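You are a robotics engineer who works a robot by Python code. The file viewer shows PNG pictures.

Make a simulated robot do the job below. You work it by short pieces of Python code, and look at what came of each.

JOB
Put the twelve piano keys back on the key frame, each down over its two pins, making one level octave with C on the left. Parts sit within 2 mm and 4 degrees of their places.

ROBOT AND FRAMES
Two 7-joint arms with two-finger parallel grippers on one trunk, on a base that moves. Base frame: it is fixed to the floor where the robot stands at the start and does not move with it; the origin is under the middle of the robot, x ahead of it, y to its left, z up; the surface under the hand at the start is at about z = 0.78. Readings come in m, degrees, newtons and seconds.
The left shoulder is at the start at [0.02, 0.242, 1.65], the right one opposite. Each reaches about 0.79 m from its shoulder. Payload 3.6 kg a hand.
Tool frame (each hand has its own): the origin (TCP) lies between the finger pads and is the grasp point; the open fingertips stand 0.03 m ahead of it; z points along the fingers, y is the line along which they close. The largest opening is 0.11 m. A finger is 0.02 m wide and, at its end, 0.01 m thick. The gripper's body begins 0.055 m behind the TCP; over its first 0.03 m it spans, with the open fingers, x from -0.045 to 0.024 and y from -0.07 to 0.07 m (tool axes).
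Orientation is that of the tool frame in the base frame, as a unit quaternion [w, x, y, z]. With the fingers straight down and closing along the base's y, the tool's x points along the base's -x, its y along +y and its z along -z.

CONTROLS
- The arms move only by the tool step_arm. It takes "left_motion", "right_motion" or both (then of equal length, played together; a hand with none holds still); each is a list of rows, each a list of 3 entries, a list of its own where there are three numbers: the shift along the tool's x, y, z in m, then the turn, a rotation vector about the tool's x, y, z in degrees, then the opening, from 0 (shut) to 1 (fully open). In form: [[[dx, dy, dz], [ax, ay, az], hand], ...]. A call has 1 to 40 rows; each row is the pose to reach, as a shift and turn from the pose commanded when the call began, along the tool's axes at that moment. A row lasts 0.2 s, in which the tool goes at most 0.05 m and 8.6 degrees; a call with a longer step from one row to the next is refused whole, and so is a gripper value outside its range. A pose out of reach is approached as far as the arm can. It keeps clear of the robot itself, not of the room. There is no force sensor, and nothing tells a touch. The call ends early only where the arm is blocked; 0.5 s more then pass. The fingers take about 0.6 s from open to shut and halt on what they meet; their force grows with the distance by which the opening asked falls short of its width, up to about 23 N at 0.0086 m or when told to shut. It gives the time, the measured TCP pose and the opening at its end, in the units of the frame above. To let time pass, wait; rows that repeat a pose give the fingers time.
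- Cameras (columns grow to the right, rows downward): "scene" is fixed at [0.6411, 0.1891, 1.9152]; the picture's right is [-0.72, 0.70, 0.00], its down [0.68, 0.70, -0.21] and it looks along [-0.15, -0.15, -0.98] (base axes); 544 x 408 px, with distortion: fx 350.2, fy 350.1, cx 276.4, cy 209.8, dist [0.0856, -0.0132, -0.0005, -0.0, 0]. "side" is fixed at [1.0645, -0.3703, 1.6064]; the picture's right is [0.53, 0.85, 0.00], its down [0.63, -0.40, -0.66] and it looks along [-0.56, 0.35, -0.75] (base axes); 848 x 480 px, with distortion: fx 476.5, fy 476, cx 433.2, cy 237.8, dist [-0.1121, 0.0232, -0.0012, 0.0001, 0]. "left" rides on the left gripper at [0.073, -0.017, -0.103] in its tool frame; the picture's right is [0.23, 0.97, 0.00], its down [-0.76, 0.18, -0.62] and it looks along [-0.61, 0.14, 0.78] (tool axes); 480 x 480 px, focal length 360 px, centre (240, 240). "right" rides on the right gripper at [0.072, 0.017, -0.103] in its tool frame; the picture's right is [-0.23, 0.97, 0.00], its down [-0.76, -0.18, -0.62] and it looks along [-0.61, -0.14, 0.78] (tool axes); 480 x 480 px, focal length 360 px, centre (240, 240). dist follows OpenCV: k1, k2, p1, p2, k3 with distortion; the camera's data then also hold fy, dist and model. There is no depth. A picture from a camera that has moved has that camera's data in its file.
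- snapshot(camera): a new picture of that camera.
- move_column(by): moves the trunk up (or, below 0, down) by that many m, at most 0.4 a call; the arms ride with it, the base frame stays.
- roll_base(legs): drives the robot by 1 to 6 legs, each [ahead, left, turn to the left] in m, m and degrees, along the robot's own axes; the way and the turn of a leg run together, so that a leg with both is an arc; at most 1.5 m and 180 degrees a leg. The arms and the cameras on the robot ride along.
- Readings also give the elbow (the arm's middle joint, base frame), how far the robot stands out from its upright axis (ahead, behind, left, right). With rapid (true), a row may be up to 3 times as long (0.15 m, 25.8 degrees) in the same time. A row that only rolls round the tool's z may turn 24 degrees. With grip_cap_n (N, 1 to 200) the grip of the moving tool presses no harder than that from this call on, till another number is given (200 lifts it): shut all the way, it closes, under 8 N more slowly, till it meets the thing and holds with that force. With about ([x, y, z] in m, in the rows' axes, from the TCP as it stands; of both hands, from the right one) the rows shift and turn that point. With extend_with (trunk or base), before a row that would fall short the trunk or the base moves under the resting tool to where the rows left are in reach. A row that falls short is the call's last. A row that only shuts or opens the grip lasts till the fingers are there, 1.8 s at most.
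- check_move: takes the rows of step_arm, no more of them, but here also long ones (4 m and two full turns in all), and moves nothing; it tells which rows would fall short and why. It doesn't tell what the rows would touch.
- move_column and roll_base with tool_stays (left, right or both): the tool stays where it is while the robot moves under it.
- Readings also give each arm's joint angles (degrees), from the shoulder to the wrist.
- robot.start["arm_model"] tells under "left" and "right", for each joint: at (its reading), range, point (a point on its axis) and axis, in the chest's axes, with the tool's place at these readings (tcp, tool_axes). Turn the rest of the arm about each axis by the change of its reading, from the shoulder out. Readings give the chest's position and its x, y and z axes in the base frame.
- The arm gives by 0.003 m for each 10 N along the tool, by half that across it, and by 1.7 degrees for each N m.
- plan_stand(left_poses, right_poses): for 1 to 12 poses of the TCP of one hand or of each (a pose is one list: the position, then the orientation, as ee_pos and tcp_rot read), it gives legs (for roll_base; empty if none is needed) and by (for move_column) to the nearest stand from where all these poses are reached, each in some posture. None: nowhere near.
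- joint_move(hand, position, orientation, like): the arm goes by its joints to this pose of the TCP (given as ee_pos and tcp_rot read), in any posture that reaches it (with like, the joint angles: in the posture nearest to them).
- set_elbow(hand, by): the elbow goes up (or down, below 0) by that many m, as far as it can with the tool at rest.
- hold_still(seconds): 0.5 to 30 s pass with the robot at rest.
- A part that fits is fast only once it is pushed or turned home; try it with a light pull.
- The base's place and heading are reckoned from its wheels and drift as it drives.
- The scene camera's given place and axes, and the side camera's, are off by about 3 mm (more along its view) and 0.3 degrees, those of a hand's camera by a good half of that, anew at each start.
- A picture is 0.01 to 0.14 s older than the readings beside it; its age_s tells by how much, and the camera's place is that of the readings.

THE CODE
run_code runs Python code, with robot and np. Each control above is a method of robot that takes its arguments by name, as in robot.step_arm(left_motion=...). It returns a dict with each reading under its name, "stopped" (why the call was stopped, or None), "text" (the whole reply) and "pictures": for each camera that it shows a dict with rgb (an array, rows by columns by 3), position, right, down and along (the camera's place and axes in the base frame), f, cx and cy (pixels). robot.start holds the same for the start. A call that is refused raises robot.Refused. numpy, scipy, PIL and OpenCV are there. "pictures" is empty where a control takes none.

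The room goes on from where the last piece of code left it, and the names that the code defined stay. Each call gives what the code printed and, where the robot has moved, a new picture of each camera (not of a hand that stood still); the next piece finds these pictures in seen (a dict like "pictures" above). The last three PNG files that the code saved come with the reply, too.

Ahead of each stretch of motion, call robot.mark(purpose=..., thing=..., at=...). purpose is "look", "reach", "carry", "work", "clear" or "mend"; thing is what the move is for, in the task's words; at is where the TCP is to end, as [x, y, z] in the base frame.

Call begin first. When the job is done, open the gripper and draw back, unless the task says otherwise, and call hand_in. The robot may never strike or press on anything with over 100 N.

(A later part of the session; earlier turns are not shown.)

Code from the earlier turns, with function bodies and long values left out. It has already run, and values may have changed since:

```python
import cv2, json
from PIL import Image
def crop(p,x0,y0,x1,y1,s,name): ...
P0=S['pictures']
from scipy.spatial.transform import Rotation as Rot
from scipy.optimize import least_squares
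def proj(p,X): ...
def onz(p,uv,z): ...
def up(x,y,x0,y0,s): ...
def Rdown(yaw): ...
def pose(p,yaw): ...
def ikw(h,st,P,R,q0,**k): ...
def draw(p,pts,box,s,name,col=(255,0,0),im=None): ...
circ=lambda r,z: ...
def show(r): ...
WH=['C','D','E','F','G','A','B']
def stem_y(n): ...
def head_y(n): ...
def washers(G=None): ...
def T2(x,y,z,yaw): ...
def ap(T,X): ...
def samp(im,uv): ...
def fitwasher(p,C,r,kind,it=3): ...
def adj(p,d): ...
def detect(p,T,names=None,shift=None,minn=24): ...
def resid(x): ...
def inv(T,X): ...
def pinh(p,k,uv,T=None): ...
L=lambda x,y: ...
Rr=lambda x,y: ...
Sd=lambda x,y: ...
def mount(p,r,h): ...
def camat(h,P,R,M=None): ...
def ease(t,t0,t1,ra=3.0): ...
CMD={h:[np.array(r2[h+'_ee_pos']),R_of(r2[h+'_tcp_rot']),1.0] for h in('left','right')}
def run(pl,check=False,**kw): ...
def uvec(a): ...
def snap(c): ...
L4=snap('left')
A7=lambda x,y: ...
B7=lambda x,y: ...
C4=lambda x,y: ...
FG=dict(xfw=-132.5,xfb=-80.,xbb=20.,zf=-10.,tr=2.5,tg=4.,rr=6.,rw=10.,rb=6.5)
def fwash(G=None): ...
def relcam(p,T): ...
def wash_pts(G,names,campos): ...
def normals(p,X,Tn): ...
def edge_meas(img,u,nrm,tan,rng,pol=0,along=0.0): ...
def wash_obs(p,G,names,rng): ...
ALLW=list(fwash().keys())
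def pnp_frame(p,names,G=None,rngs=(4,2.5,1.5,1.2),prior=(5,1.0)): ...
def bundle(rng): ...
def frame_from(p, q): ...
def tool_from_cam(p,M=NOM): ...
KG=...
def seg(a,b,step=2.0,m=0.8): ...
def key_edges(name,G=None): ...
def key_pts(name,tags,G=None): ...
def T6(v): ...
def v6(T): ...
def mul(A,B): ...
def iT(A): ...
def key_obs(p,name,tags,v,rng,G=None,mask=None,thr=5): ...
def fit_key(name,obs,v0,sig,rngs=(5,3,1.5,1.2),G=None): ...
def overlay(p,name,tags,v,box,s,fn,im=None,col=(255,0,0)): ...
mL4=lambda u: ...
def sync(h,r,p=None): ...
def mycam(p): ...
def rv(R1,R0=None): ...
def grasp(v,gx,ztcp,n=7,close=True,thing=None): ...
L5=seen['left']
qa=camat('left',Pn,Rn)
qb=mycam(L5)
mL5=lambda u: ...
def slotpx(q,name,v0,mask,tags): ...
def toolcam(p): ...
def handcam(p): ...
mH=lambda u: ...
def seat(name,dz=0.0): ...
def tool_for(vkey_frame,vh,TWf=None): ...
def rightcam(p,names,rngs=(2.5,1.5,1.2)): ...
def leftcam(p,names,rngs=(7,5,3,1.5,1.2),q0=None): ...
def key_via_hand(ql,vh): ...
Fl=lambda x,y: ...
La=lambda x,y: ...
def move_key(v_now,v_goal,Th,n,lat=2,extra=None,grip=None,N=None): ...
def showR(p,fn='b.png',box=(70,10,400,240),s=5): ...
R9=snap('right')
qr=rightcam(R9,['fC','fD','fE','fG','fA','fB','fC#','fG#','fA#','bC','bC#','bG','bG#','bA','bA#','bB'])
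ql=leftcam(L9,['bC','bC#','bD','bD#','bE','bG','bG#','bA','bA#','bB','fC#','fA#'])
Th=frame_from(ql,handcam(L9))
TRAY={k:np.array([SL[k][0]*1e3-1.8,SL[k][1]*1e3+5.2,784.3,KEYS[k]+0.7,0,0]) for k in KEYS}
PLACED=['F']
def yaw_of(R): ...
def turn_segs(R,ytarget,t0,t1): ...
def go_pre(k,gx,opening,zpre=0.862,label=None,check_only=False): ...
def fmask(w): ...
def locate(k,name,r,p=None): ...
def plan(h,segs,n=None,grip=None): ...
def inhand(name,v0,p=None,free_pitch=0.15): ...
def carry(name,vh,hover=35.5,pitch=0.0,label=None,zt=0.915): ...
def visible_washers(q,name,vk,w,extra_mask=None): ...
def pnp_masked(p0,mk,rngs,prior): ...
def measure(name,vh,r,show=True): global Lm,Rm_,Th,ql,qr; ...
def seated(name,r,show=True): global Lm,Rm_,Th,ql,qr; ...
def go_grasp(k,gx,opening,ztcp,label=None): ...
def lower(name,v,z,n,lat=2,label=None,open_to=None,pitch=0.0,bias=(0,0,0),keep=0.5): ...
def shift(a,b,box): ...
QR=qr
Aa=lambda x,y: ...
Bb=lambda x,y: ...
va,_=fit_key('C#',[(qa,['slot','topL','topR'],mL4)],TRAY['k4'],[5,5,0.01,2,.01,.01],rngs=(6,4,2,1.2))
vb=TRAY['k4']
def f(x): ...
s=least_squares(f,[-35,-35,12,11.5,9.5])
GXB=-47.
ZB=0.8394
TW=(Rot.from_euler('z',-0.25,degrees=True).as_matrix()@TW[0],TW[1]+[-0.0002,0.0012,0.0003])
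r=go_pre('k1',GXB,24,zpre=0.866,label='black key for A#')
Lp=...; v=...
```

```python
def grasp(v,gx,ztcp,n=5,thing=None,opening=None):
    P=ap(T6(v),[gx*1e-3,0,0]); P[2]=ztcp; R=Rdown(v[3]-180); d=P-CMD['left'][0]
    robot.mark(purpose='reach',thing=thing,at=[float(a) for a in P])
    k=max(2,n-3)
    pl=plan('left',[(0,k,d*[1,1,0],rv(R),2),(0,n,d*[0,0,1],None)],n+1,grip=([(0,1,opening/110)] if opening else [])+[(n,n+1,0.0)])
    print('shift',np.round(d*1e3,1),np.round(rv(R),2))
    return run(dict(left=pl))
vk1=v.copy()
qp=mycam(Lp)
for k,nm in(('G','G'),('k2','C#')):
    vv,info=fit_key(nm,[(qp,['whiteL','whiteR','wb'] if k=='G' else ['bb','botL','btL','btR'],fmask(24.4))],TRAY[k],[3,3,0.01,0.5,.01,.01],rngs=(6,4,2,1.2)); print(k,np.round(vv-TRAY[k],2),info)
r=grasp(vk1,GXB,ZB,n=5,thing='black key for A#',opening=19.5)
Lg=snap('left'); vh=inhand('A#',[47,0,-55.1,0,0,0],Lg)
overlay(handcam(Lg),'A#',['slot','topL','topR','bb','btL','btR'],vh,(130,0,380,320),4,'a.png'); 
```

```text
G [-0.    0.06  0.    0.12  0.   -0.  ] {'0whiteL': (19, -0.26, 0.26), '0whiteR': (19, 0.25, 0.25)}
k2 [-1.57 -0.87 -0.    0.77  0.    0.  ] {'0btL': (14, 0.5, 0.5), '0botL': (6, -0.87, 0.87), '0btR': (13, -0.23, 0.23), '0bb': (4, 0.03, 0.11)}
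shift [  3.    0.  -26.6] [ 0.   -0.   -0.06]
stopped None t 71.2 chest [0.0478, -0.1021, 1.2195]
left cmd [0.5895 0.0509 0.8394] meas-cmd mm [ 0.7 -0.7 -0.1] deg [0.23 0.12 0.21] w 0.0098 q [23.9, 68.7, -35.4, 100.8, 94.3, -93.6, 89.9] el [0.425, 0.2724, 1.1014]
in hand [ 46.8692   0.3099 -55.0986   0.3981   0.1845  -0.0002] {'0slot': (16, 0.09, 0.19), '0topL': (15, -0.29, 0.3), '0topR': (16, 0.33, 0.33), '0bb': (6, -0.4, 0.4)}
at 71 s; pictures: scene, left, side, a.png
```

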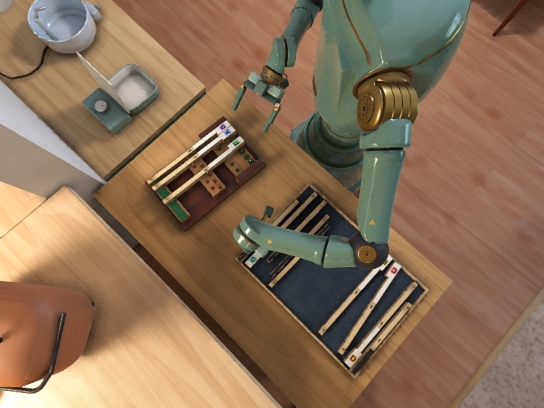

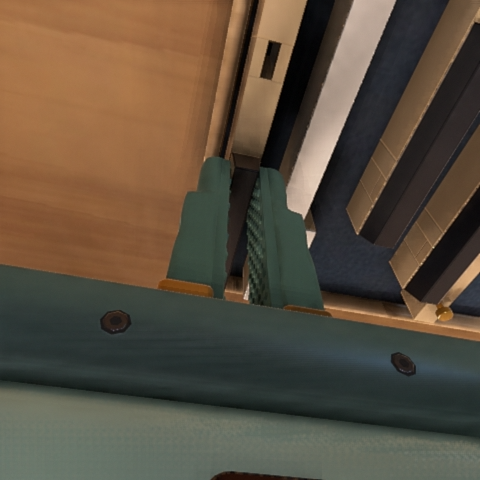

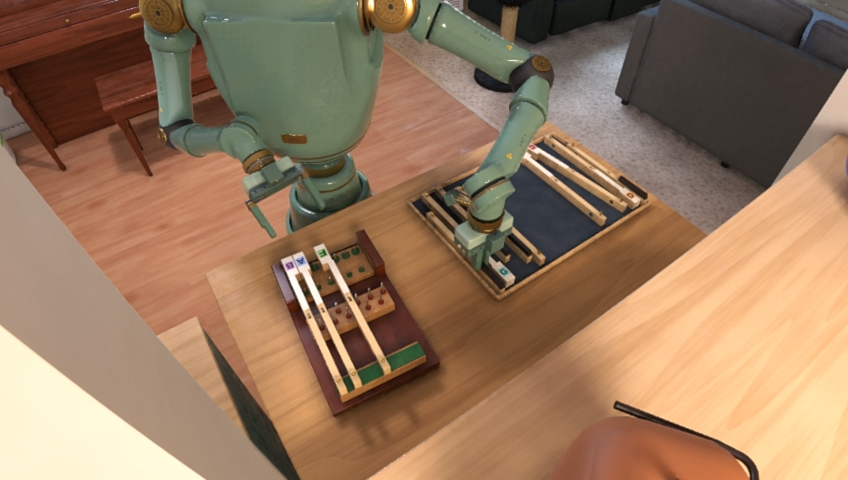

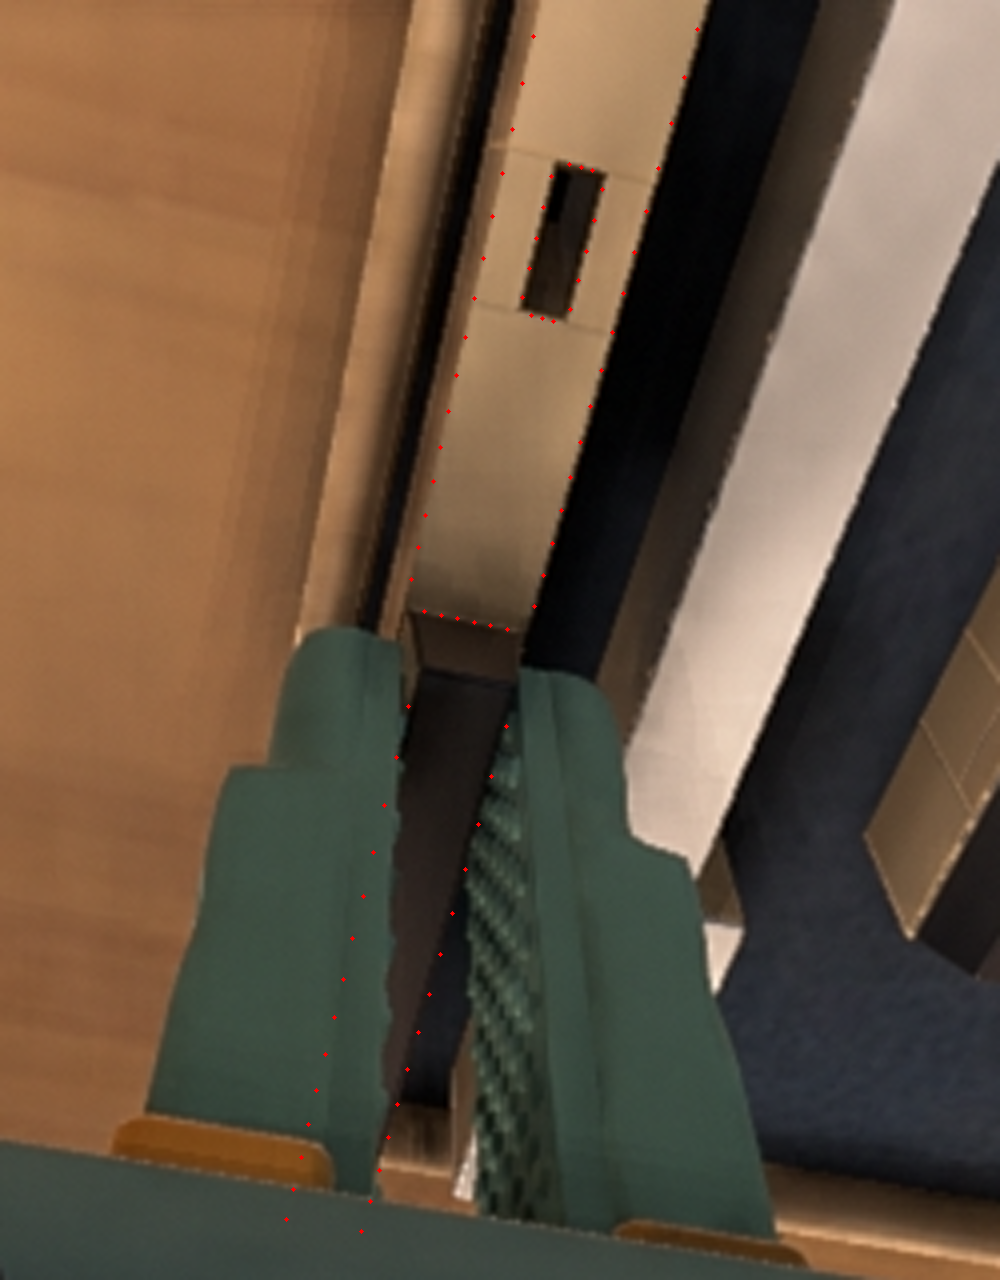

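```python
robot.mark(purpose='carry',thing='black key for A#',at=[0.517,-0.295,0.915])
r=run(dict(left=plan('left',[(0,5,[0,0,0.045],None)])))
Lg2=snap('left'); vh2=inhand('A#',vh,Lg2,free_pitch=1.0)
print(shift(Lg,Lg2,(252,30,290,90)),shift(Lg,Lg2,(232,145,262,178)))
overlay(handcam(Lg2),'A#',['slot','topL','topR','bb','btL','btR'],vh,(130,0,380,320),4,'a.png'); crop(snap('side'),380,130,560,310,6,'b.png')
```

```text
stopped None t 72.5 chest [0.0478, -0.1021, 1.2195]
left cmd [0.5895 0.0509 0.8844] meas-cmd mm [-0.4 -1.7  0.9] deg [0.23 0.01 0.21] w 0.0098 q [27.2, 73.1, -34.6, 105.6, 101.0, -98.6, 93.9] el [0.427, 0.2828, 1.1245]
in hand [ 46.6065   0.2351 -55.0981   0.051    1.0878  -0.0003] {'0slot': (16, -0.1, 0.15), '0topL': (15, -0.17, 0.22), '0topR': (16, 0.3, 0.3), '0bb': (6, -0.03, 0.04)}
(array([0.  , 0.15]), 0.971) (array([-0.89, -0.6 ]), 0.91)
at 73 s; pictures: scene, left, side, a.png, b.png
```

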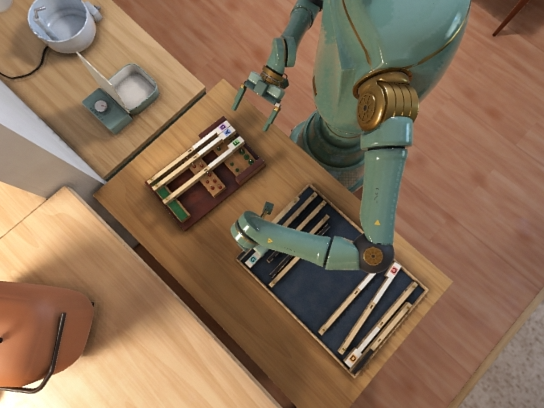

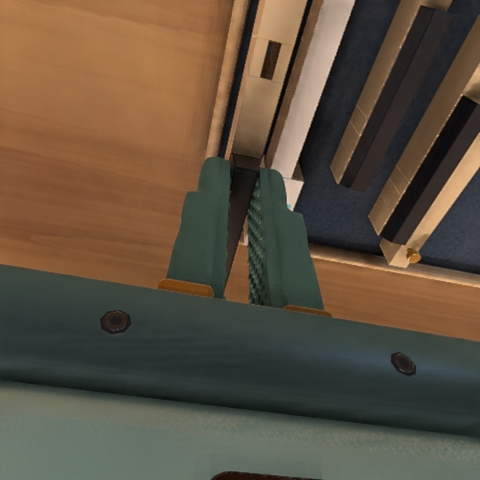

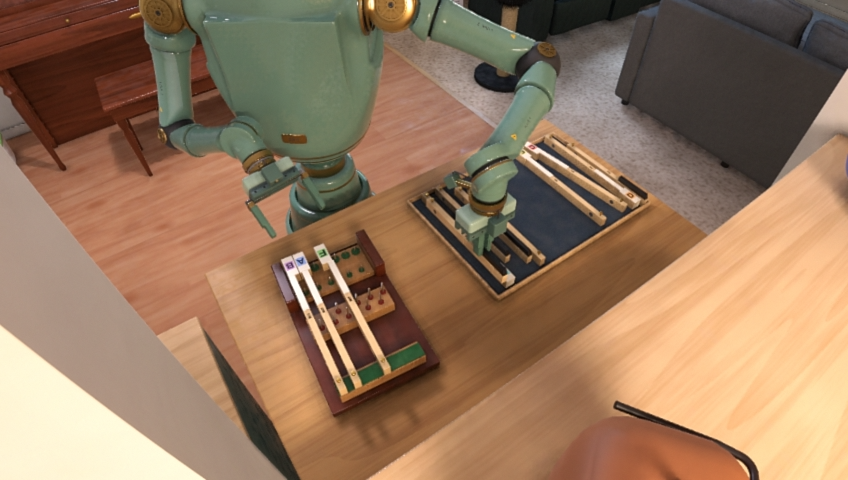

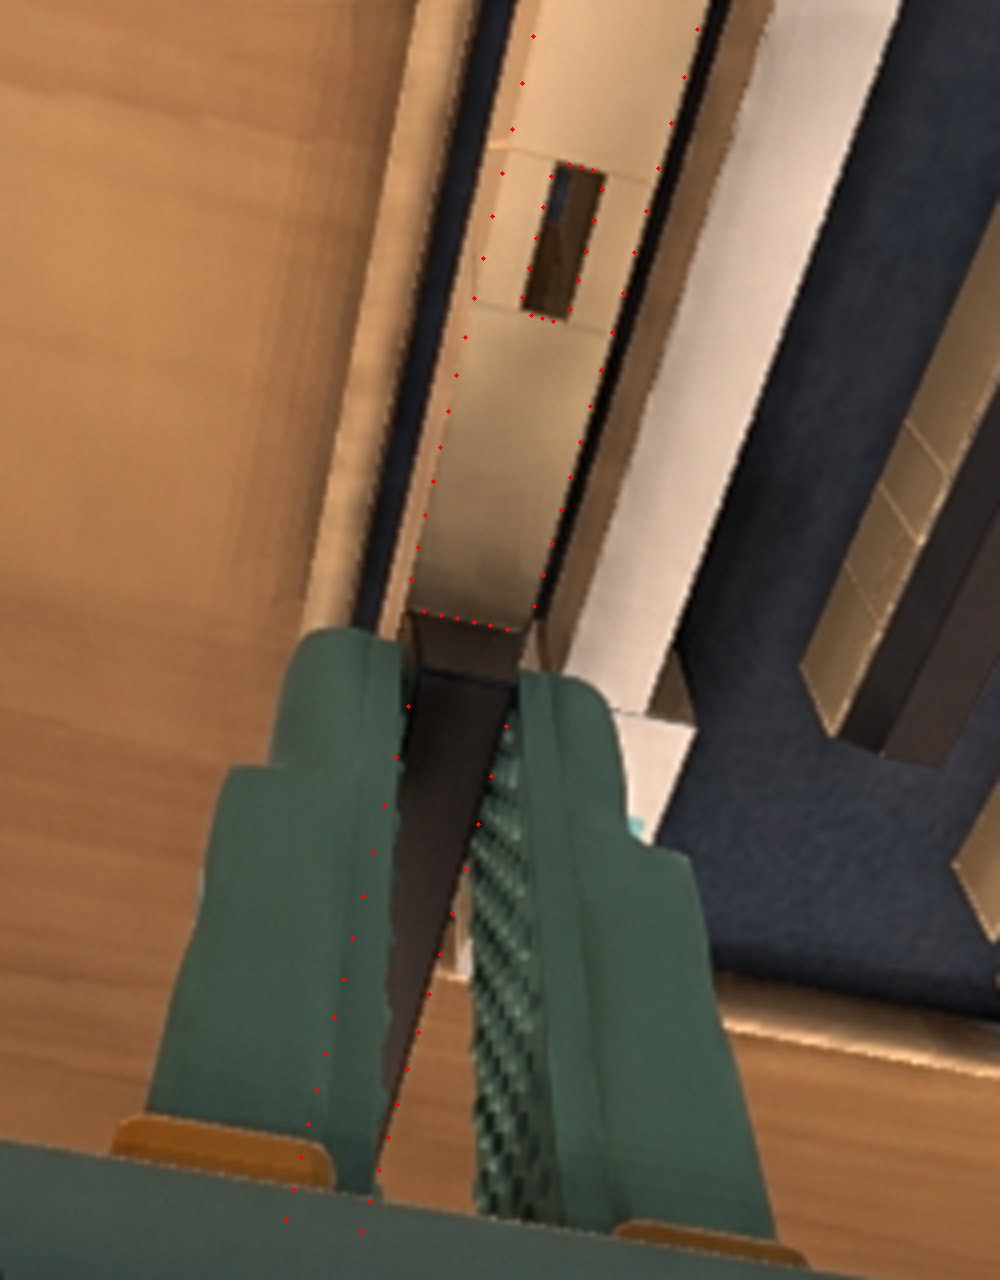

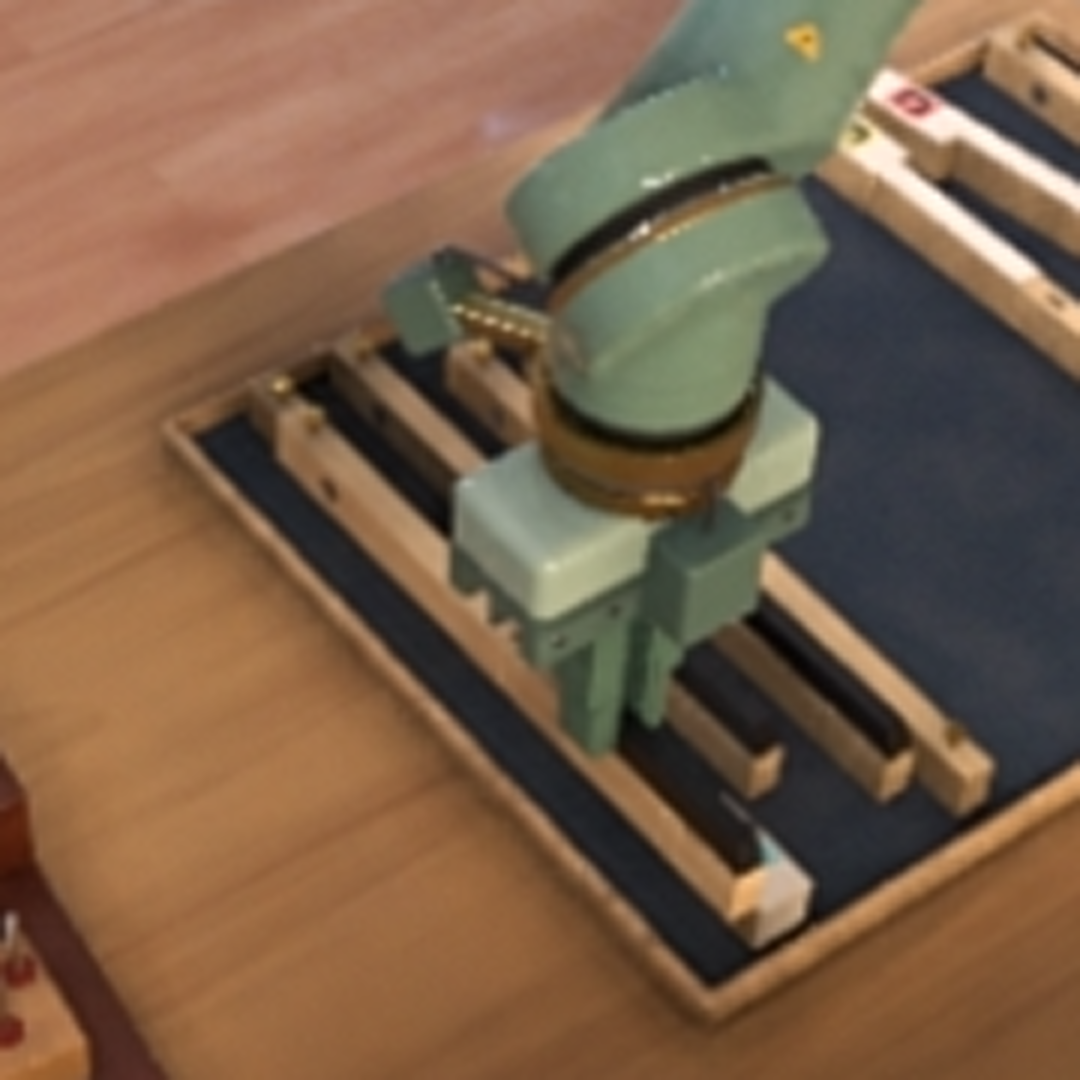

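```python
vh=np.array([46.8,0.25,-55.1,0.15,0.2,0])
r=carry('A#',vh,hover=36.5,pitch=-2.5,label='black key A#',zt=0.932)
Lm=snap('left'); Rm_=snap('right'); crop(Lm,0,0,480,320,3,'a.png'); showR(Rm_,'b.png',(70,40,270,220),7)
```

```text
every row is in reach
stopped None t 79.2 chest [0.0477, -0.1022, 1.2198]
left cmd [ 0.5136 -0.2947  0.9127] meas-cmd mm [ 0.3 -2.4 -2.3] deg [0.26 0.53 0.23] w 0.0098 q [56.5, 13.6, -46.6, 80.7, 92.7, -136.6, -52.2] el [0.4366, -0.0207, 1.0351]
at 79 s; pictures: scene, left, side, a.png, b.png
```

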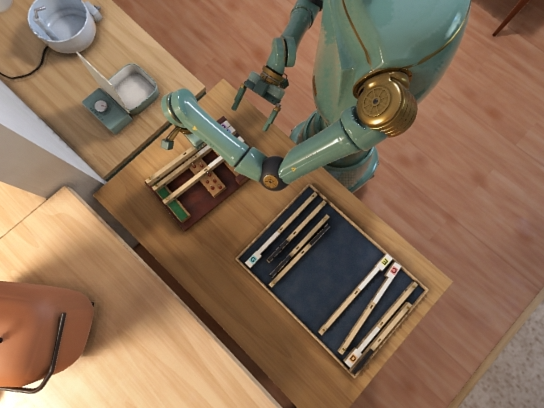

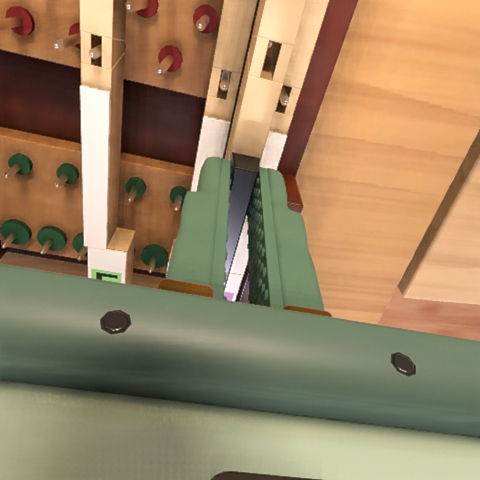

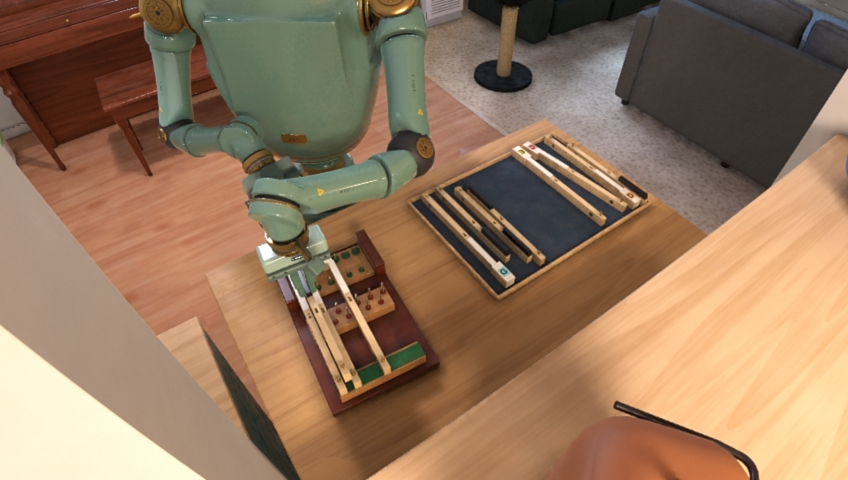

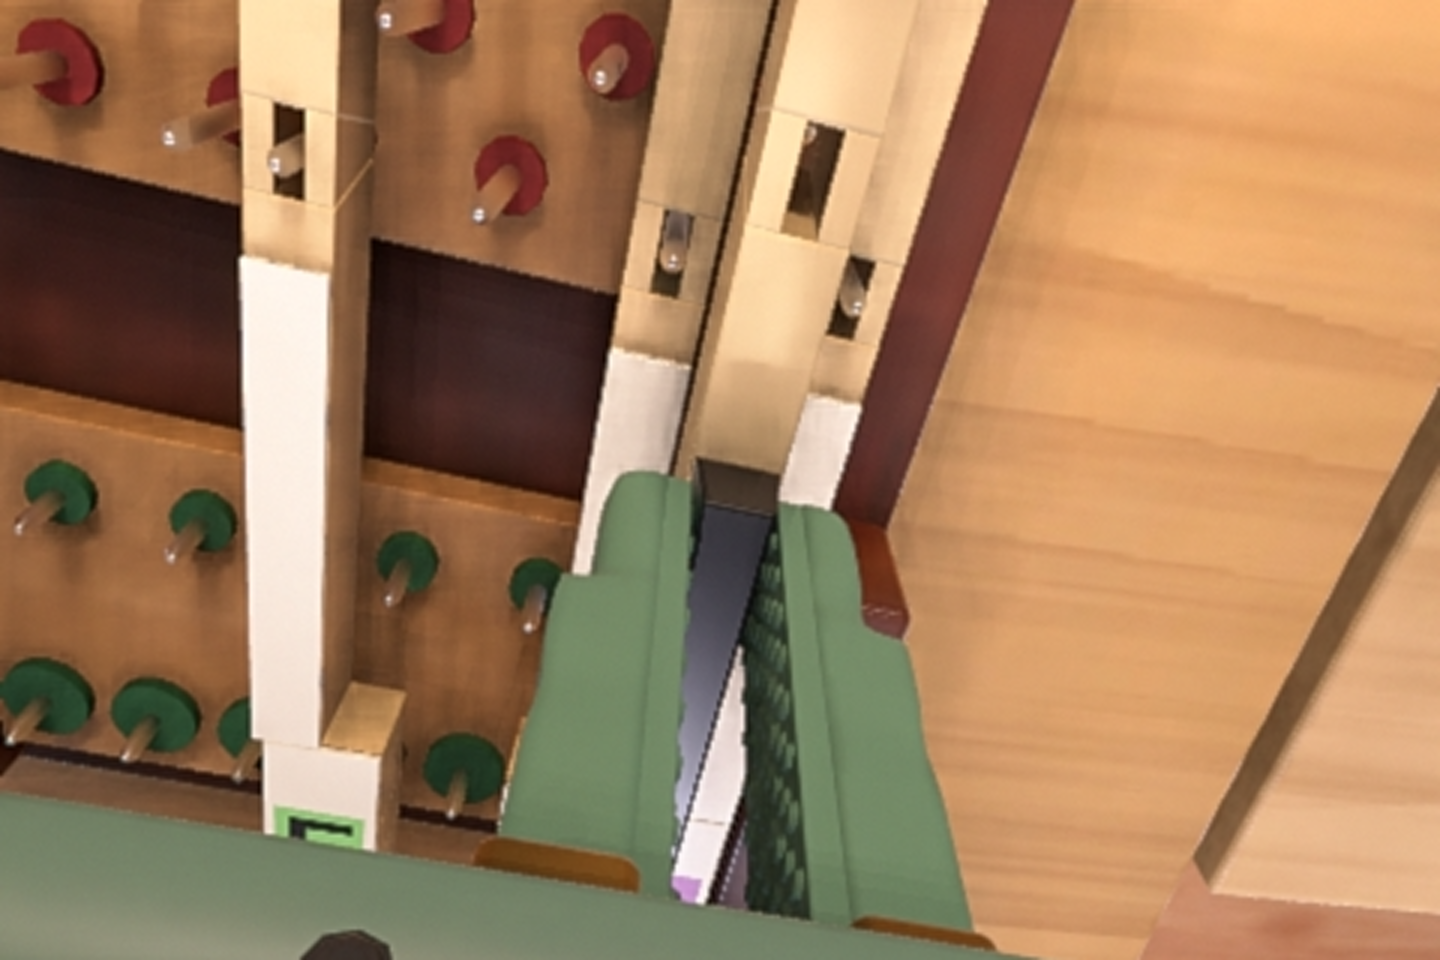

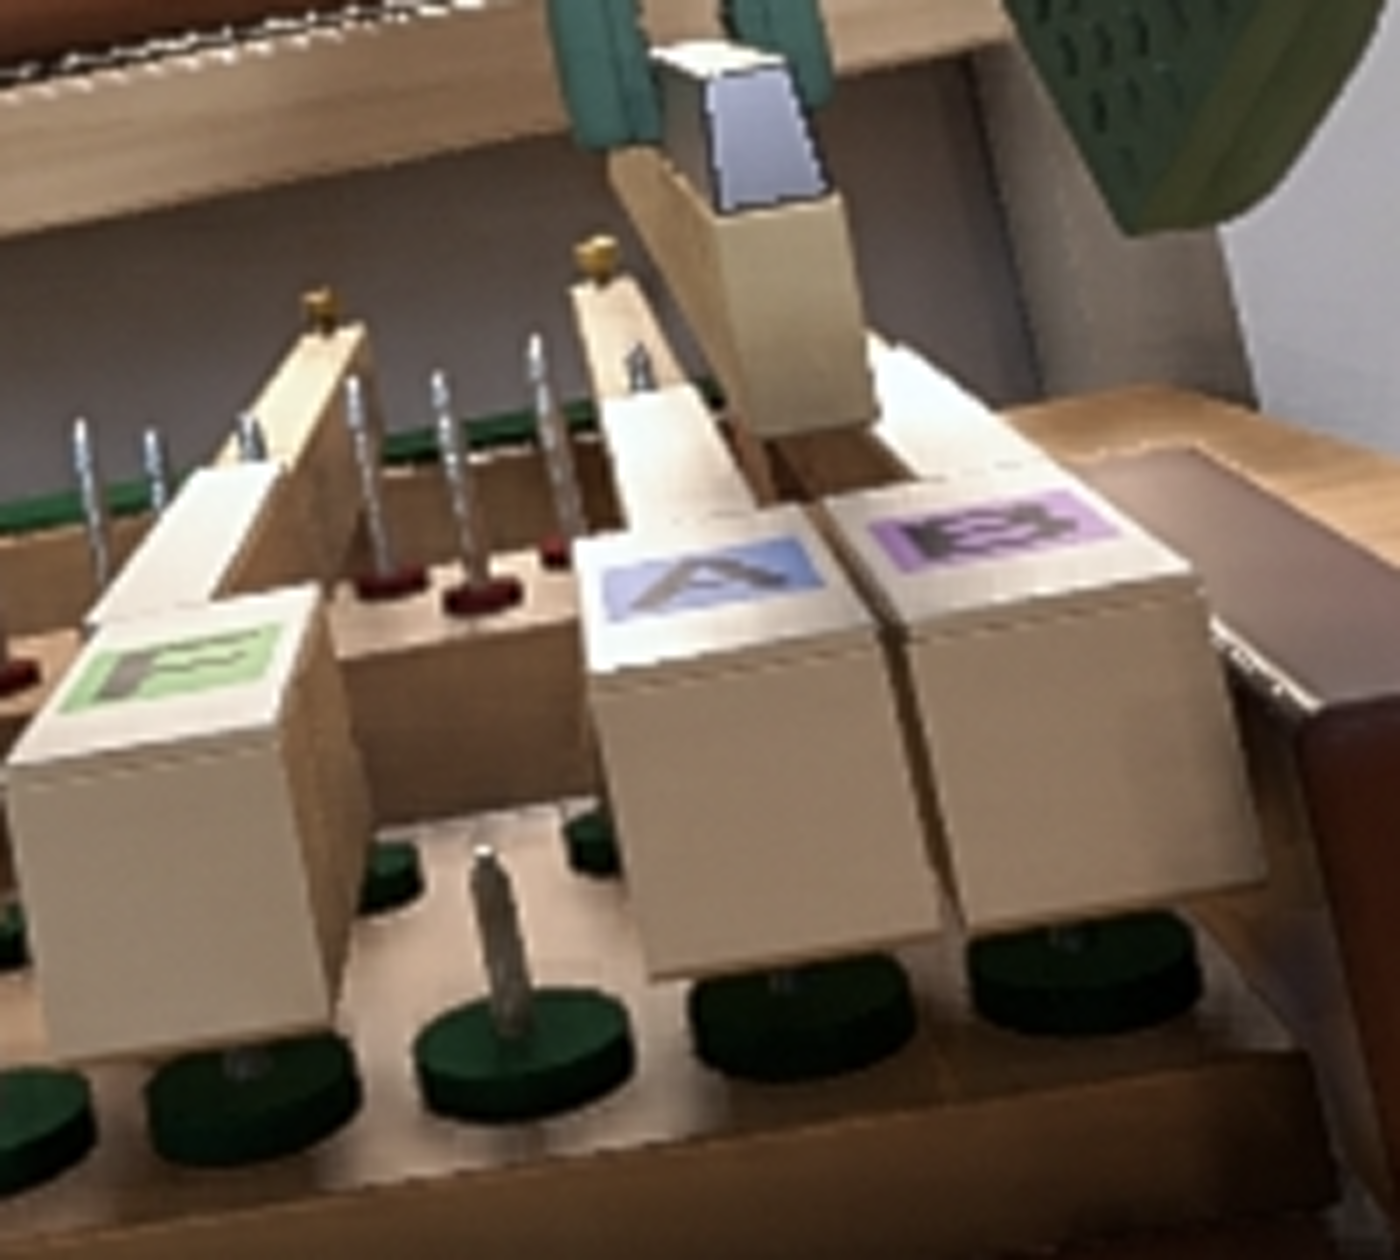

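```python
_ke=key_edges
def key_edges(name,G=None):
    E=_ke(name,G); G=G or KG
    if name not in WH:
        w=G['W']/2; E.append(('ft',[G['bxf'],-w+1.8,G['H']],[G['bxf'],w-1.8,G['H']],6))
    return E
SEAT={}   # last measured poses of seated keys
def hullmask(q,items,extra=None,er=3):
    H,Wd=q['rgb'].shape[:2]; m=np.ones((H,Wd),np.uint8); hw=KG['W']/2
    for nm,v,only_top in items:
        T=T6(v)
        if nm in WH:
            o=(head_y(nm)-stem_y(nm))*1e3; boxes=[] if only_top else [(-106,165,-hw,hw,0,23.3),(-154,-105,o-11.3,o+11.3,0,23.3)]
        else: boxes=[(-122,-35,-hw,hw,22,34.5)]+([] if only_top else [(-122,145,-hw,hw,0,22)])
        for b in boxes:
            x1=b[1] if q['position'][0]<-0.2 else min(b[1],75)
            pts=ap(T,np.array([[x,y,z] for x in(b[0],x1) for y in b[2:4] for z in b[4:6]])*1e-3)
            cv2.fillConvexPoly(m,cv2.convexHull(np.round(proj(q,pts)).astype(np.int32)),0)
    m=cv2.erode(m,np.ones((er,er),np.uint8))
    def mk(u):
        ok=(u[:,0]>2)&(u[:,0]<Wd-3)&(u[:,1]>2)&(u[:,1]<H-3)
        ok&=m[np.clip(u[:,1].round().astype(int),0,H-1),np.clip(u[:,0].round().astype(int),0,Wd-1)]>0
        return ok&extra(u) if extra else ok
    return mk
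def placed_feats(names):
    X=[];Tn=[];B=[];ID=[]; w=KG['W']/2;H=KG['H'];sl=KG['sl']/2;sw=KG['sw']/2
    def add(nm,a,b,n,br,tag):
        T=T6(seat(nm)); a=np.array(a,float);b=np.array(b,float)
        X.append(ap(T,(a+np.linspace(0,1,n)[:,None]*(b-a))*1e-3)); Tn.append(np.tile((b-a)/np.linalg.norm(b-a),(n,1))); B.append(np.tile(br,(n,1))); ID.extend([nm+':'+tag]*n)
    for nm in names:
        for s in(1,-1):
            add(nm,[-sl+1,s*sw,H],[sl-1,s*sw,H],8,[0,s,0],'slot'); add(nm,[s*sl,-sw+1.1,H],[s*sl,sw-1.1,H],4,[s,0,0],'end')
            if nm in WH: add(nm,[-103,s*w,H+1.5],[-18,s*w,H+1.5],18,[0,-s,0],'w'+'LR'[s<0])
    return np.vstack(X),np.vstack(Tn),np.vstack(B).astype(float),np.array(ID)
def pnp_all(p0,mk_w,mk_k,names,rngs,prior,wk=0.8):
    d=np.zeros(6); XK,TK,BK,ID=placed_feats(names); lum=p0['rgb'].astype(np.float32)@np.array([.3,.45,.25],np.float32)
    for rng in rngs:
        q=adj(p0,d); ok,m,n,cp=wash_obs(q,FG,ALLW,rng); X=wash_pts(FG,ALLW,cp)[0]; ok&=mk_w(proj(q,X))
        u,nk,tk=normals(q,XK,TK); nk=nk*np.sign(((proj(q,XK+BK*1e-4)-u)*nk).sum(1))[:,None]
        dd,st=edge_meas(lum,u,nk,tk,max(rng,2.0),pol=1,along=0.8); okk=(st>8)&mk_k(u); mk_=u+nk*dd[:,None]
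        c=max(1,rng/1.5)
        def f(d):
            qq=adj(p0,d); r=np.r_[((proj(qq,X[ok])-m[ok])*n[ok]).sum(1)/0.4 if ok.any() else [],((proj(qq,XK[okk])-mk_[okk])*nk[okk]).sum(1)/wk]
            return np.r_[np.sign(r)*c*np.sqrt(np.log1p((r/c)**2)),d[:3]/prior[0],d[3:]/prior[1]]
        s=least_squares(f,d); d=s.x
    q=adj(p0,d)
    # per-key offsets (mm) along the bright direction's axis
    px=((proj(q,XK+np.abs(BK)*1e-3)-proj(q,XK))*nk).sum(1); off=((mk_-proj(q,XK))*nk).sum(1)/px
    info={t:round(float(np.median(off[okk&(ID==t)])),2) if t[-2] =='w' else round(float(np.mean(np.clip(off[okk&(ID==t)],-1.2,1.2))),2) for t in dict.fromkeys(ID[okk]) if (okk&(ID==t)).sum()>=4}
    return q,d,(int(ok.sum()),int(okk.sum())),info
mB=lambda u:(u[:,1]<150)|((u[:,0]>234)&(u[:,0]<259)&(u[:,1]<165))
def measure(name,vh,r,show=True,rbox=(70,10,400,240),rs=4,sig=(1,1,1,.5,.5,0.2),held=True):
    global ql,qr,Th,Lm,Rm_
    Lm=snap('left'); Rm_=snap('right'); q0=relcam(mycam(Lm),TW); hc=handcam(Lm)
    vk=v6(mul(frame_from(q0,hc),T6(vh))) if held else seat(name); fm=fmask(r['left_width']*1e3)
    pl_=[(n,seat(n),False) for n in PLACED]
    ql,d,st,info=pnp_all(q0,hullmask(q0,pl_+[(name,vk,False)],fm),hullmask(q0,[(n,seat(n),True) for n in PLACED]+[(name,vk,False)],fm),PLACED,(6,4,2,1.2),(3,0.3))
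    print('left pnp',np.round(d,2),st,info)
    Th=frame_from(ql,hc); v0=v6(mul(Th,T6(vh))) if held else seat(name)
    q1=dict(QR); q1['rgb']=Rm_['rgb']
    qr,d,st=pnp_masked(q1,hullmask(q1,pl_+[(name,v0,False)]),(2.5,1.5,1.2),(0.5,0.1)); print('right pnp',np.round(d,2),st)
    print('by hand',np.round(v0-seat(name),2))
    rt_=['fvL','fvR','ft','fb']; lt=['slot','topR'] if name in WH else ['slot','bb','topR']
    v,info=fit_key(name,[(ql,lt,mH if name in WH else mB),(qr,rt_,hullmask(qr,pl_,er=1) if name not in WH else None)],v0,sig,rngs=(3,1.5,1.2))
    xf=-0.133 if name in WH else -0.1; oo=head_y(name)-stem_y(name)
    print('joint  ',np.round(v-seat(name),2),info); print('front pin offset',np.round((ap(T6(v),[xf,oo,0])-ap(T6(seat(name)),[xf,oo,0]))*1e3,2))
    if show:
        c=overlay(ql,name,['slot','topL','topR','wb','bb'],v,(0,0,480,320),3,'a.png'); draw(ql,np.vstack([wash_pts(FG,ALLW,ql['position'])[0][::3],placed_feats(PLACED)[0][::2]]),(0,0,480,320),3,'a.png',(0,0,255),c)
        c=overlay(qr,name,rt_+['btL','btR'],v,rbox,rs,'b.png'); Image.fromarray(c[::-1,::-1].copy()).save('b.png')
    return v
v=measure('A#',vh,r,rbox=(70,40,270,220),rs=7,sig=(1,1,1.5,.5,1.0,1.0))
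```

```text
left pnp [-0.27 -0.07 -1.76  0.17  0.27  0.17] (314, 112) {np.str_('F:slot'): -0.02, np.str_('F:end'): 0.36, np.str_('F:wL'): 0.37, np.str_('F:wR'): 0.11, np.str_('A:slot'): 0.05, np.str_('A:end'): -0.51, np.str_('A:wL'): 0.32, np.str_('B:end'): -0.53, np.str_('B:slot'): -0.07}
right pnp [ 0.04 -0.37 -0.04  0.02 -0.01  0.03] (429, 0.12)
by hand [-0.97  0.34 34.78  0.17 -2.23  0.17]
joint   [-0.94  0.76 34.72  0.07 -2.15  1.29] {'0slot': (16, 0.05, 0.17), '0topR': (15, -0.23, 0.42), '0bb': (6, -0.1, 0.1), '1fvL': (3, -0.06, 0.06), '1fvR': (5, 0.02, 0.06), '1fb': (1, 0.13, 0.13), '1ft': (6, -0.04, 0.1)}
front pin offset [-0.87  0.64 30.97]
at 79 s; pictures: a.png, b.png
```

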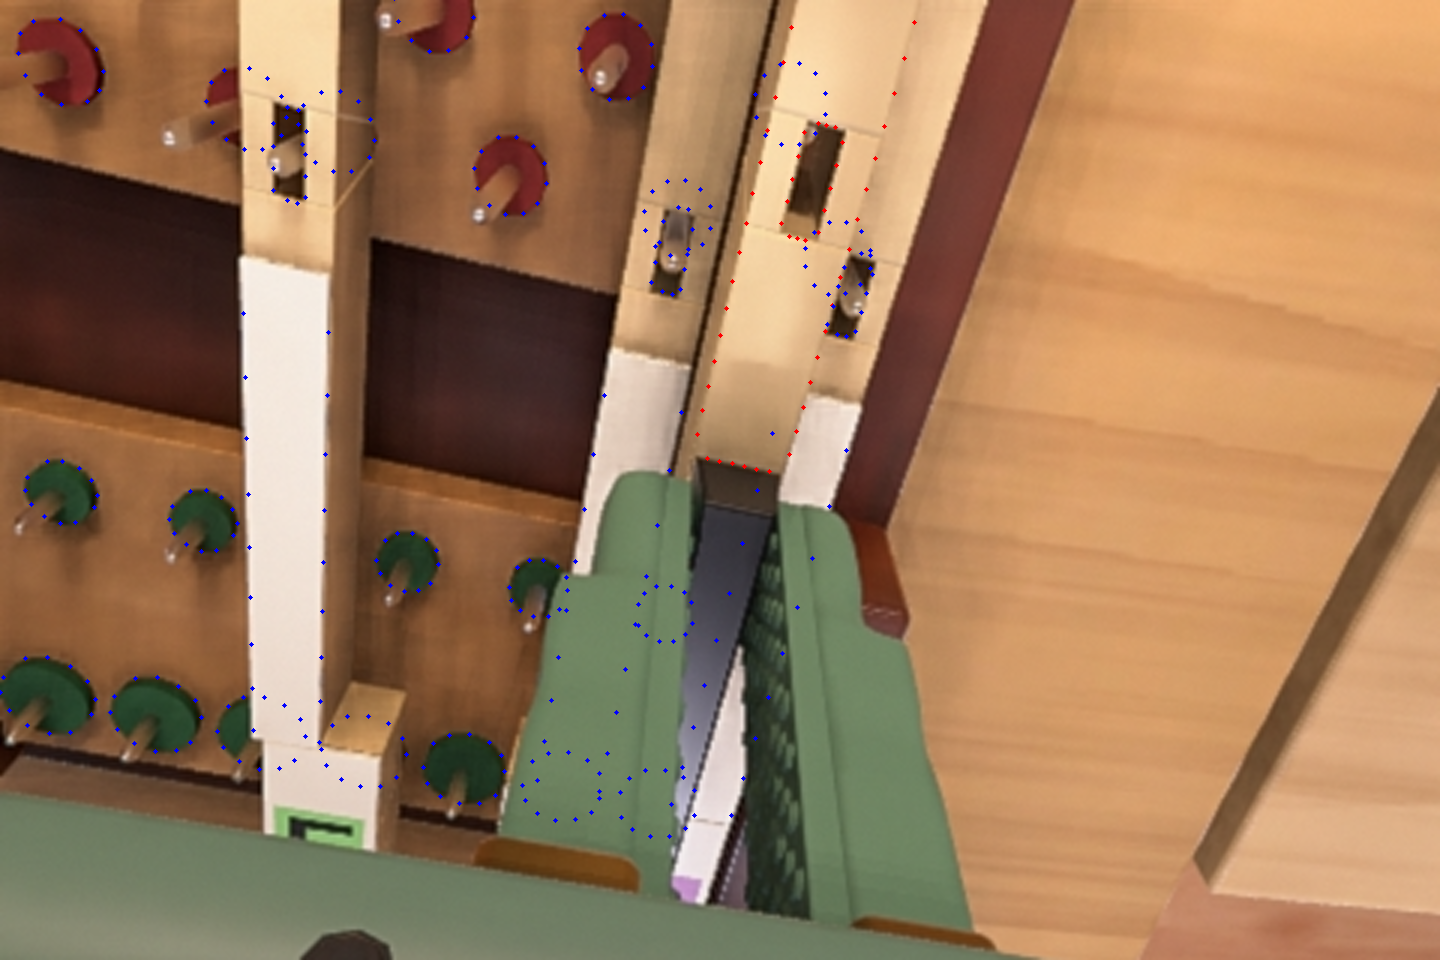

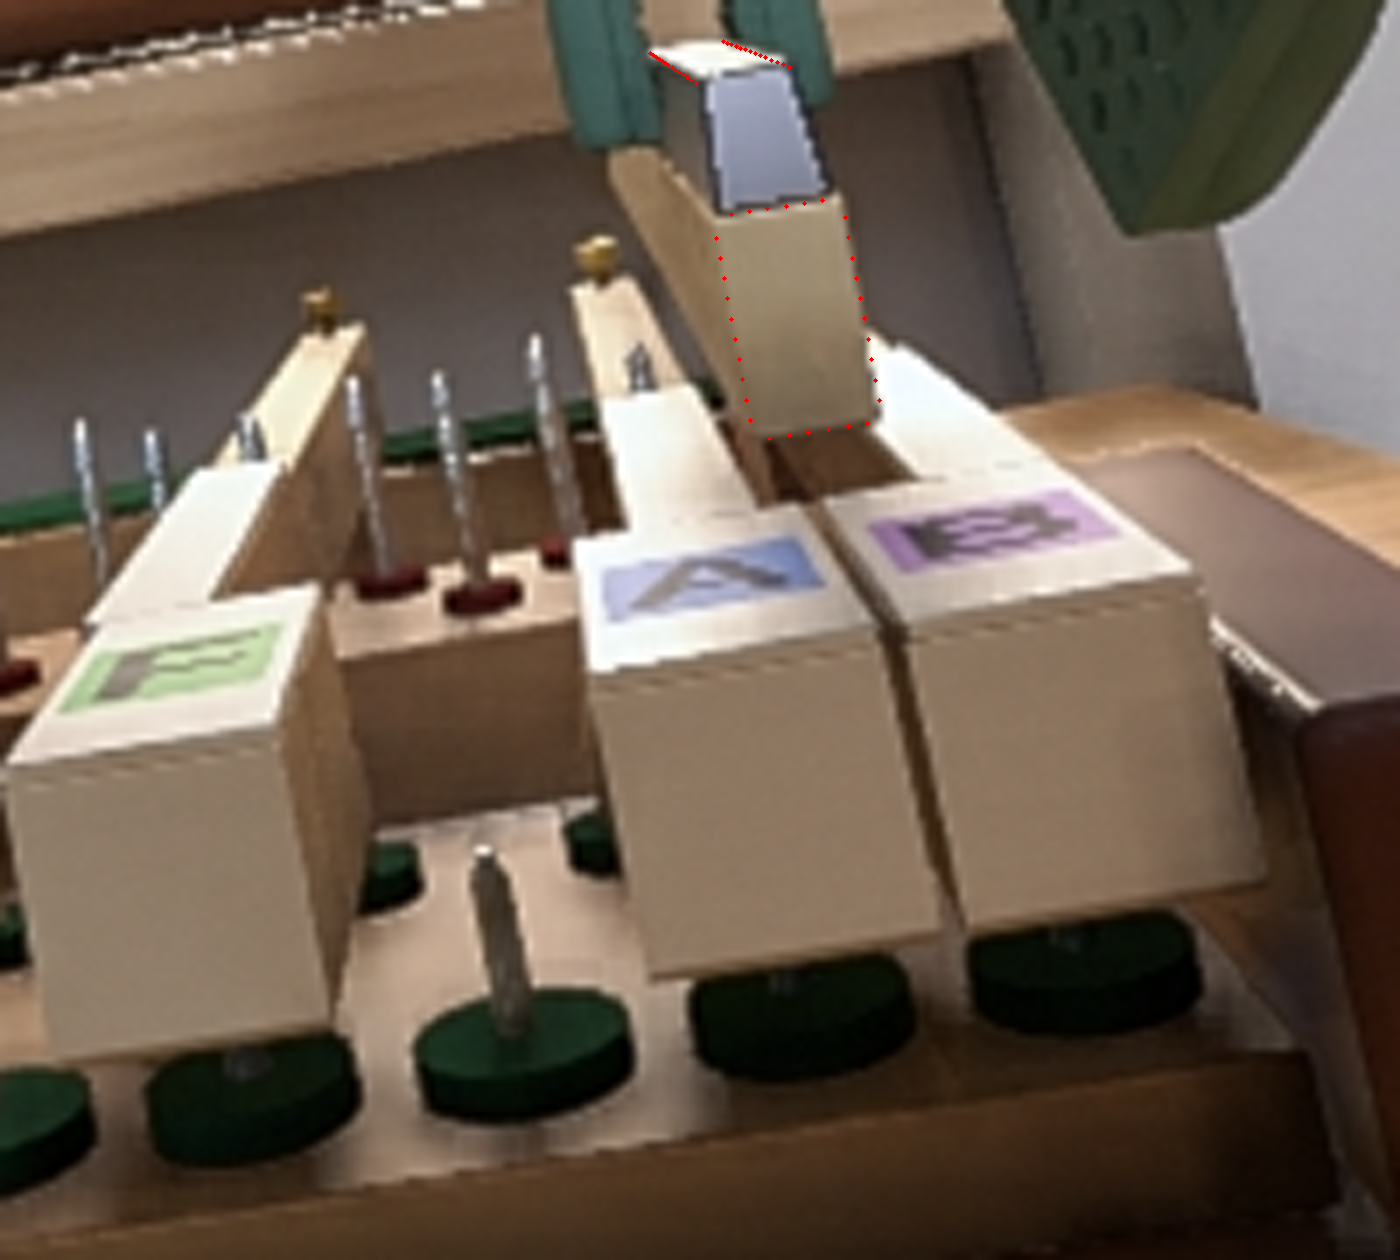

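```python
def frameshift(ref=None):
    ref=ref or R9
    print({nm:shift(ref,Rm_,box)[0].tolist() for nm,box in dict(mug=(320,185,375,225),letter=(135,0,220,14),cheekL=(345,40,420,110),cheekR=(25,45,80,120),tray=(420,60,478,105)).items()})
frameshift()
v0=v6(mul(Th,T6(vh)))
v,info=fit_key('A#',[(ql,['slot','bb','topR'],mB),(qr,['fvL','fvR','ft','fb'],None)],v0,(1,1,1.5,.5,1.0,2.0),rngs=(3,1.5,1.2)); print(np.round(v-seat('A#'),2),info)
print('in hand',v6(mul(iT(Th),T6(v))))
for n_ in('A','B'):
    vv,info=fit_key(n_,[(ql,['slot'],None),(qr,['fvL','fvR','ft','fb'],None)],seat(n_),[1,1,.3,.5,.2,1.0],rngs=(2.5,1.5,1.2)); print(n_,np.round(vv-seat(n_),2))
```

```text
{'mug': [0.04, 0.04], 'letter': [1.29, -0.36], 'cheekL': [1.12, -0.32], 'cheekR': [1.19, -0.28], 'tray': [3.31, -16.48]}
[-0.93  0.89 34.77  0.08 -2.13  1.63] {'0slot': (16, 0.05, 0.18), '0topR': (15, -0.21, 0.41), '0bb': (6, -0.08, 0.08), '1fvL': (10, 0.06, 0.17), '1fvR': (10, -0.08, 0.09), '1fb': (6, 0.16, 0.16), '1ft': (6, -0.15, 0.15)}
in hand [ 46.8404   0.8027 -55.1103   0.0627   0.2963   1.4558]
A [-0.58 -0.09 -0.03 -0.08  0.14 -0.38]
B [-0.62 -0.2   0.03  0.15  0.15 -0.32]
at 79 s; pictures: none, as the robot has not moved
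```

```python
QR=qr; vh=v6(mul(iT(Th),T6(v)))
r=lower('A#',v,21,6,lat=2,label='black key A#',pitch=-2.3,bias=(0,-0.15,0.03),keep=0.1)
def measureB(name,vh,r,rbox,**k):
    return measure(name,vh,r,rbox=rbox,rs=7,sig=(1,1,1.0,.5,0.7,1.0),**k)
_hm=hullmask
import inspect
def blackmask(q,name,v):
    """right camera: hide only what the white heads and black tops in front cover"""
    H,Wd=q['rgb'].shape[:2]; m=np.ones((H,Wd),np.uint8)
    for nm in PLACED:
        if nm in WH:
            o=(head_y(nm)-stem_y(nm))*1e3; b=(-154,-105,o-11.3,o+11.3,0,23.3)
            pts=ap(T6(seat(nm)),np.array([[x,y,z] for x in b[:2] for y in b[2:4] for z in b[4:6]])*1e-3)
            cv2.fillConvexPoly(m,cv2.convexHull(np.round(proj(q,pts)).astype(np.int32)),0)
    m=cv2.erode(m,np.ones((3,3),np.uint8))
    return lambda u:m[np.clip(u[:,1].round().astype(int),0,H-1),np.clip(u[:,0].round().astype(int),0,Wd-1)]>0
def measure(name,vh,r,show=True,rbox=(70,10,400,240),rs=4,sig=(1,1,1,.5,.5,0.2),held=True):
    global ql,qr,Th,Lm,Rm_,QR
    Lm=snap('left'); Rm_=snap('right'); q0=relcam(mycam(Lm),TW); hc=handcam(Lm)
    vk=v6(mul(frame_from(q0,hc),T6(vh))) if held else seat(name); fm=fmask(r['left_width']*1e3)
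    pl_=[(n,seat(n),False) for n in PLACED]
    ql,d,st,info=pnp_all(q0,hullmask(q0,pl_+[(name,vk,False)],fm),hullmask(q0,[(n,seat(n),True) for n in PLACED]+[(name,vk,False)],fm),PLACED,(6,4,2,1.2),(3,0.3))
    print('left pnp',np.round(d,2),st,{str(a):b for a,b in info.items()})
    Th=frame_from(ql,hc); v0=v6(mul(Th,T6(vh))) if held else seat(name)
    q1=dict(QR); q1['rgb']=Rm_['rgb']
    qr,d,st=pnp_masked(q1,hullmask(q1,pl_+[(name,v0,False)]),(2.5,1.5,1.2),(0.5,0.1)); print('right pnp',np.round(d,2),st)
    if held: print('by hand',np.round(v0-seat(name),2))
    rt_=['fvL','fvR','ft','fb']; lt=['slot','topR'] if name in WH else ['slot','bb','topR']
    v,info=fit_key(name,[(ql,lt,mH if name in WH else mB),(qr,rt_,blackmask(qr,name,v0) if name not in WH else None)],v0,sig,rngs=(3,1.5,1.2))
    xf=-0.133 if name in WH else -0.1; oo=head_y(name)-stem_y(name)
    print('joint  ',np.round(v-seat(name),2),info); print('front pin offset',np.round((ap(T6(v),[xf,oo,0])-ap(T6(seat(name)),[xf,oo,0]))*1e3,2))
    if show:
        c=overlay(ql,name,['slot','topL','topR','wb','bb'],v,(0,0,480,320),3,'a.png'); draw(ql,placed_feats(PLACED)[0][::2],(0,0,480,320),3,'a.png',(0,0,255),c)
        c=overlay(qr,name,rt_+['btL','btR'],v,rbox,rs,'b.png'); Image.fromarray(c[::-1,::-1].copy()).save('b.png')
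    try: frameshift()
    except Exception as e: print('no shift')
    return v
v=measureB('A#',vh,r,(70,40,270,220))
```

```text
lateral mm [0.81 0.36 0.  ] dz -13.9 rot [-1.47 -0.07 -0.12]
stopped None t 80.5 chest [0.0478, -0.1022, 1.2197]
left cmd [ 0.5145 -0.2944  0.8988] meas-cmd mm [ 1.2 -2.8 -2.4] deg [ 0.47  0.06 -0.03] w 0.0098 q [54.5, 13.6, -46.0, 80.8, 87.9, -132.3, -56.4] el [0.4345, -0.0164, 1.0231]
left pnp [-0.81 -1.63 -1.01  0.51 -0.11 -0.07] (259, 109) {'F:slot': 0.07, 'F:end': 0.34, 'F:wL': 0.3, 'F:wR': 0.08, 'A:slot': 0.04, 'A:end': -0.46, 'A:wL': 0.25, 'B:slot': 0.06, 'B:end': -0.44}
right pnp [ 0.16 -0.08 -0.11  0.    0.03  0.03] (427, 0.1)
by hand [ 0.49 -0.75 21.52 -0.23 -2.66  0.5 ]
joint   [ 0.54 -0.64 21.69 -0.28 -2.87  0.74] {'0slot': (16, -0.01, 0.11), '0topR': (14, -0.01, 0.18), '0bb': (6, -0.07, 0.07), '1fvL': (6, 0.07, 0.15), '1fvR': (6, -0.13, 0.15), '1ft': (6, -0.03, 0.08)}
front pin offset [ 0.67 -0.15 16.69]
{'mug': [0.09, 0.16], 'letter': [1.33, -0.0], 'cheekL': [0.78, 0.28], 'cheekR': [1.14, 0.07], 'tray': [44.29, -27.25]}
at 80 s; pictures: scene, left, side, a.png, b.png
```

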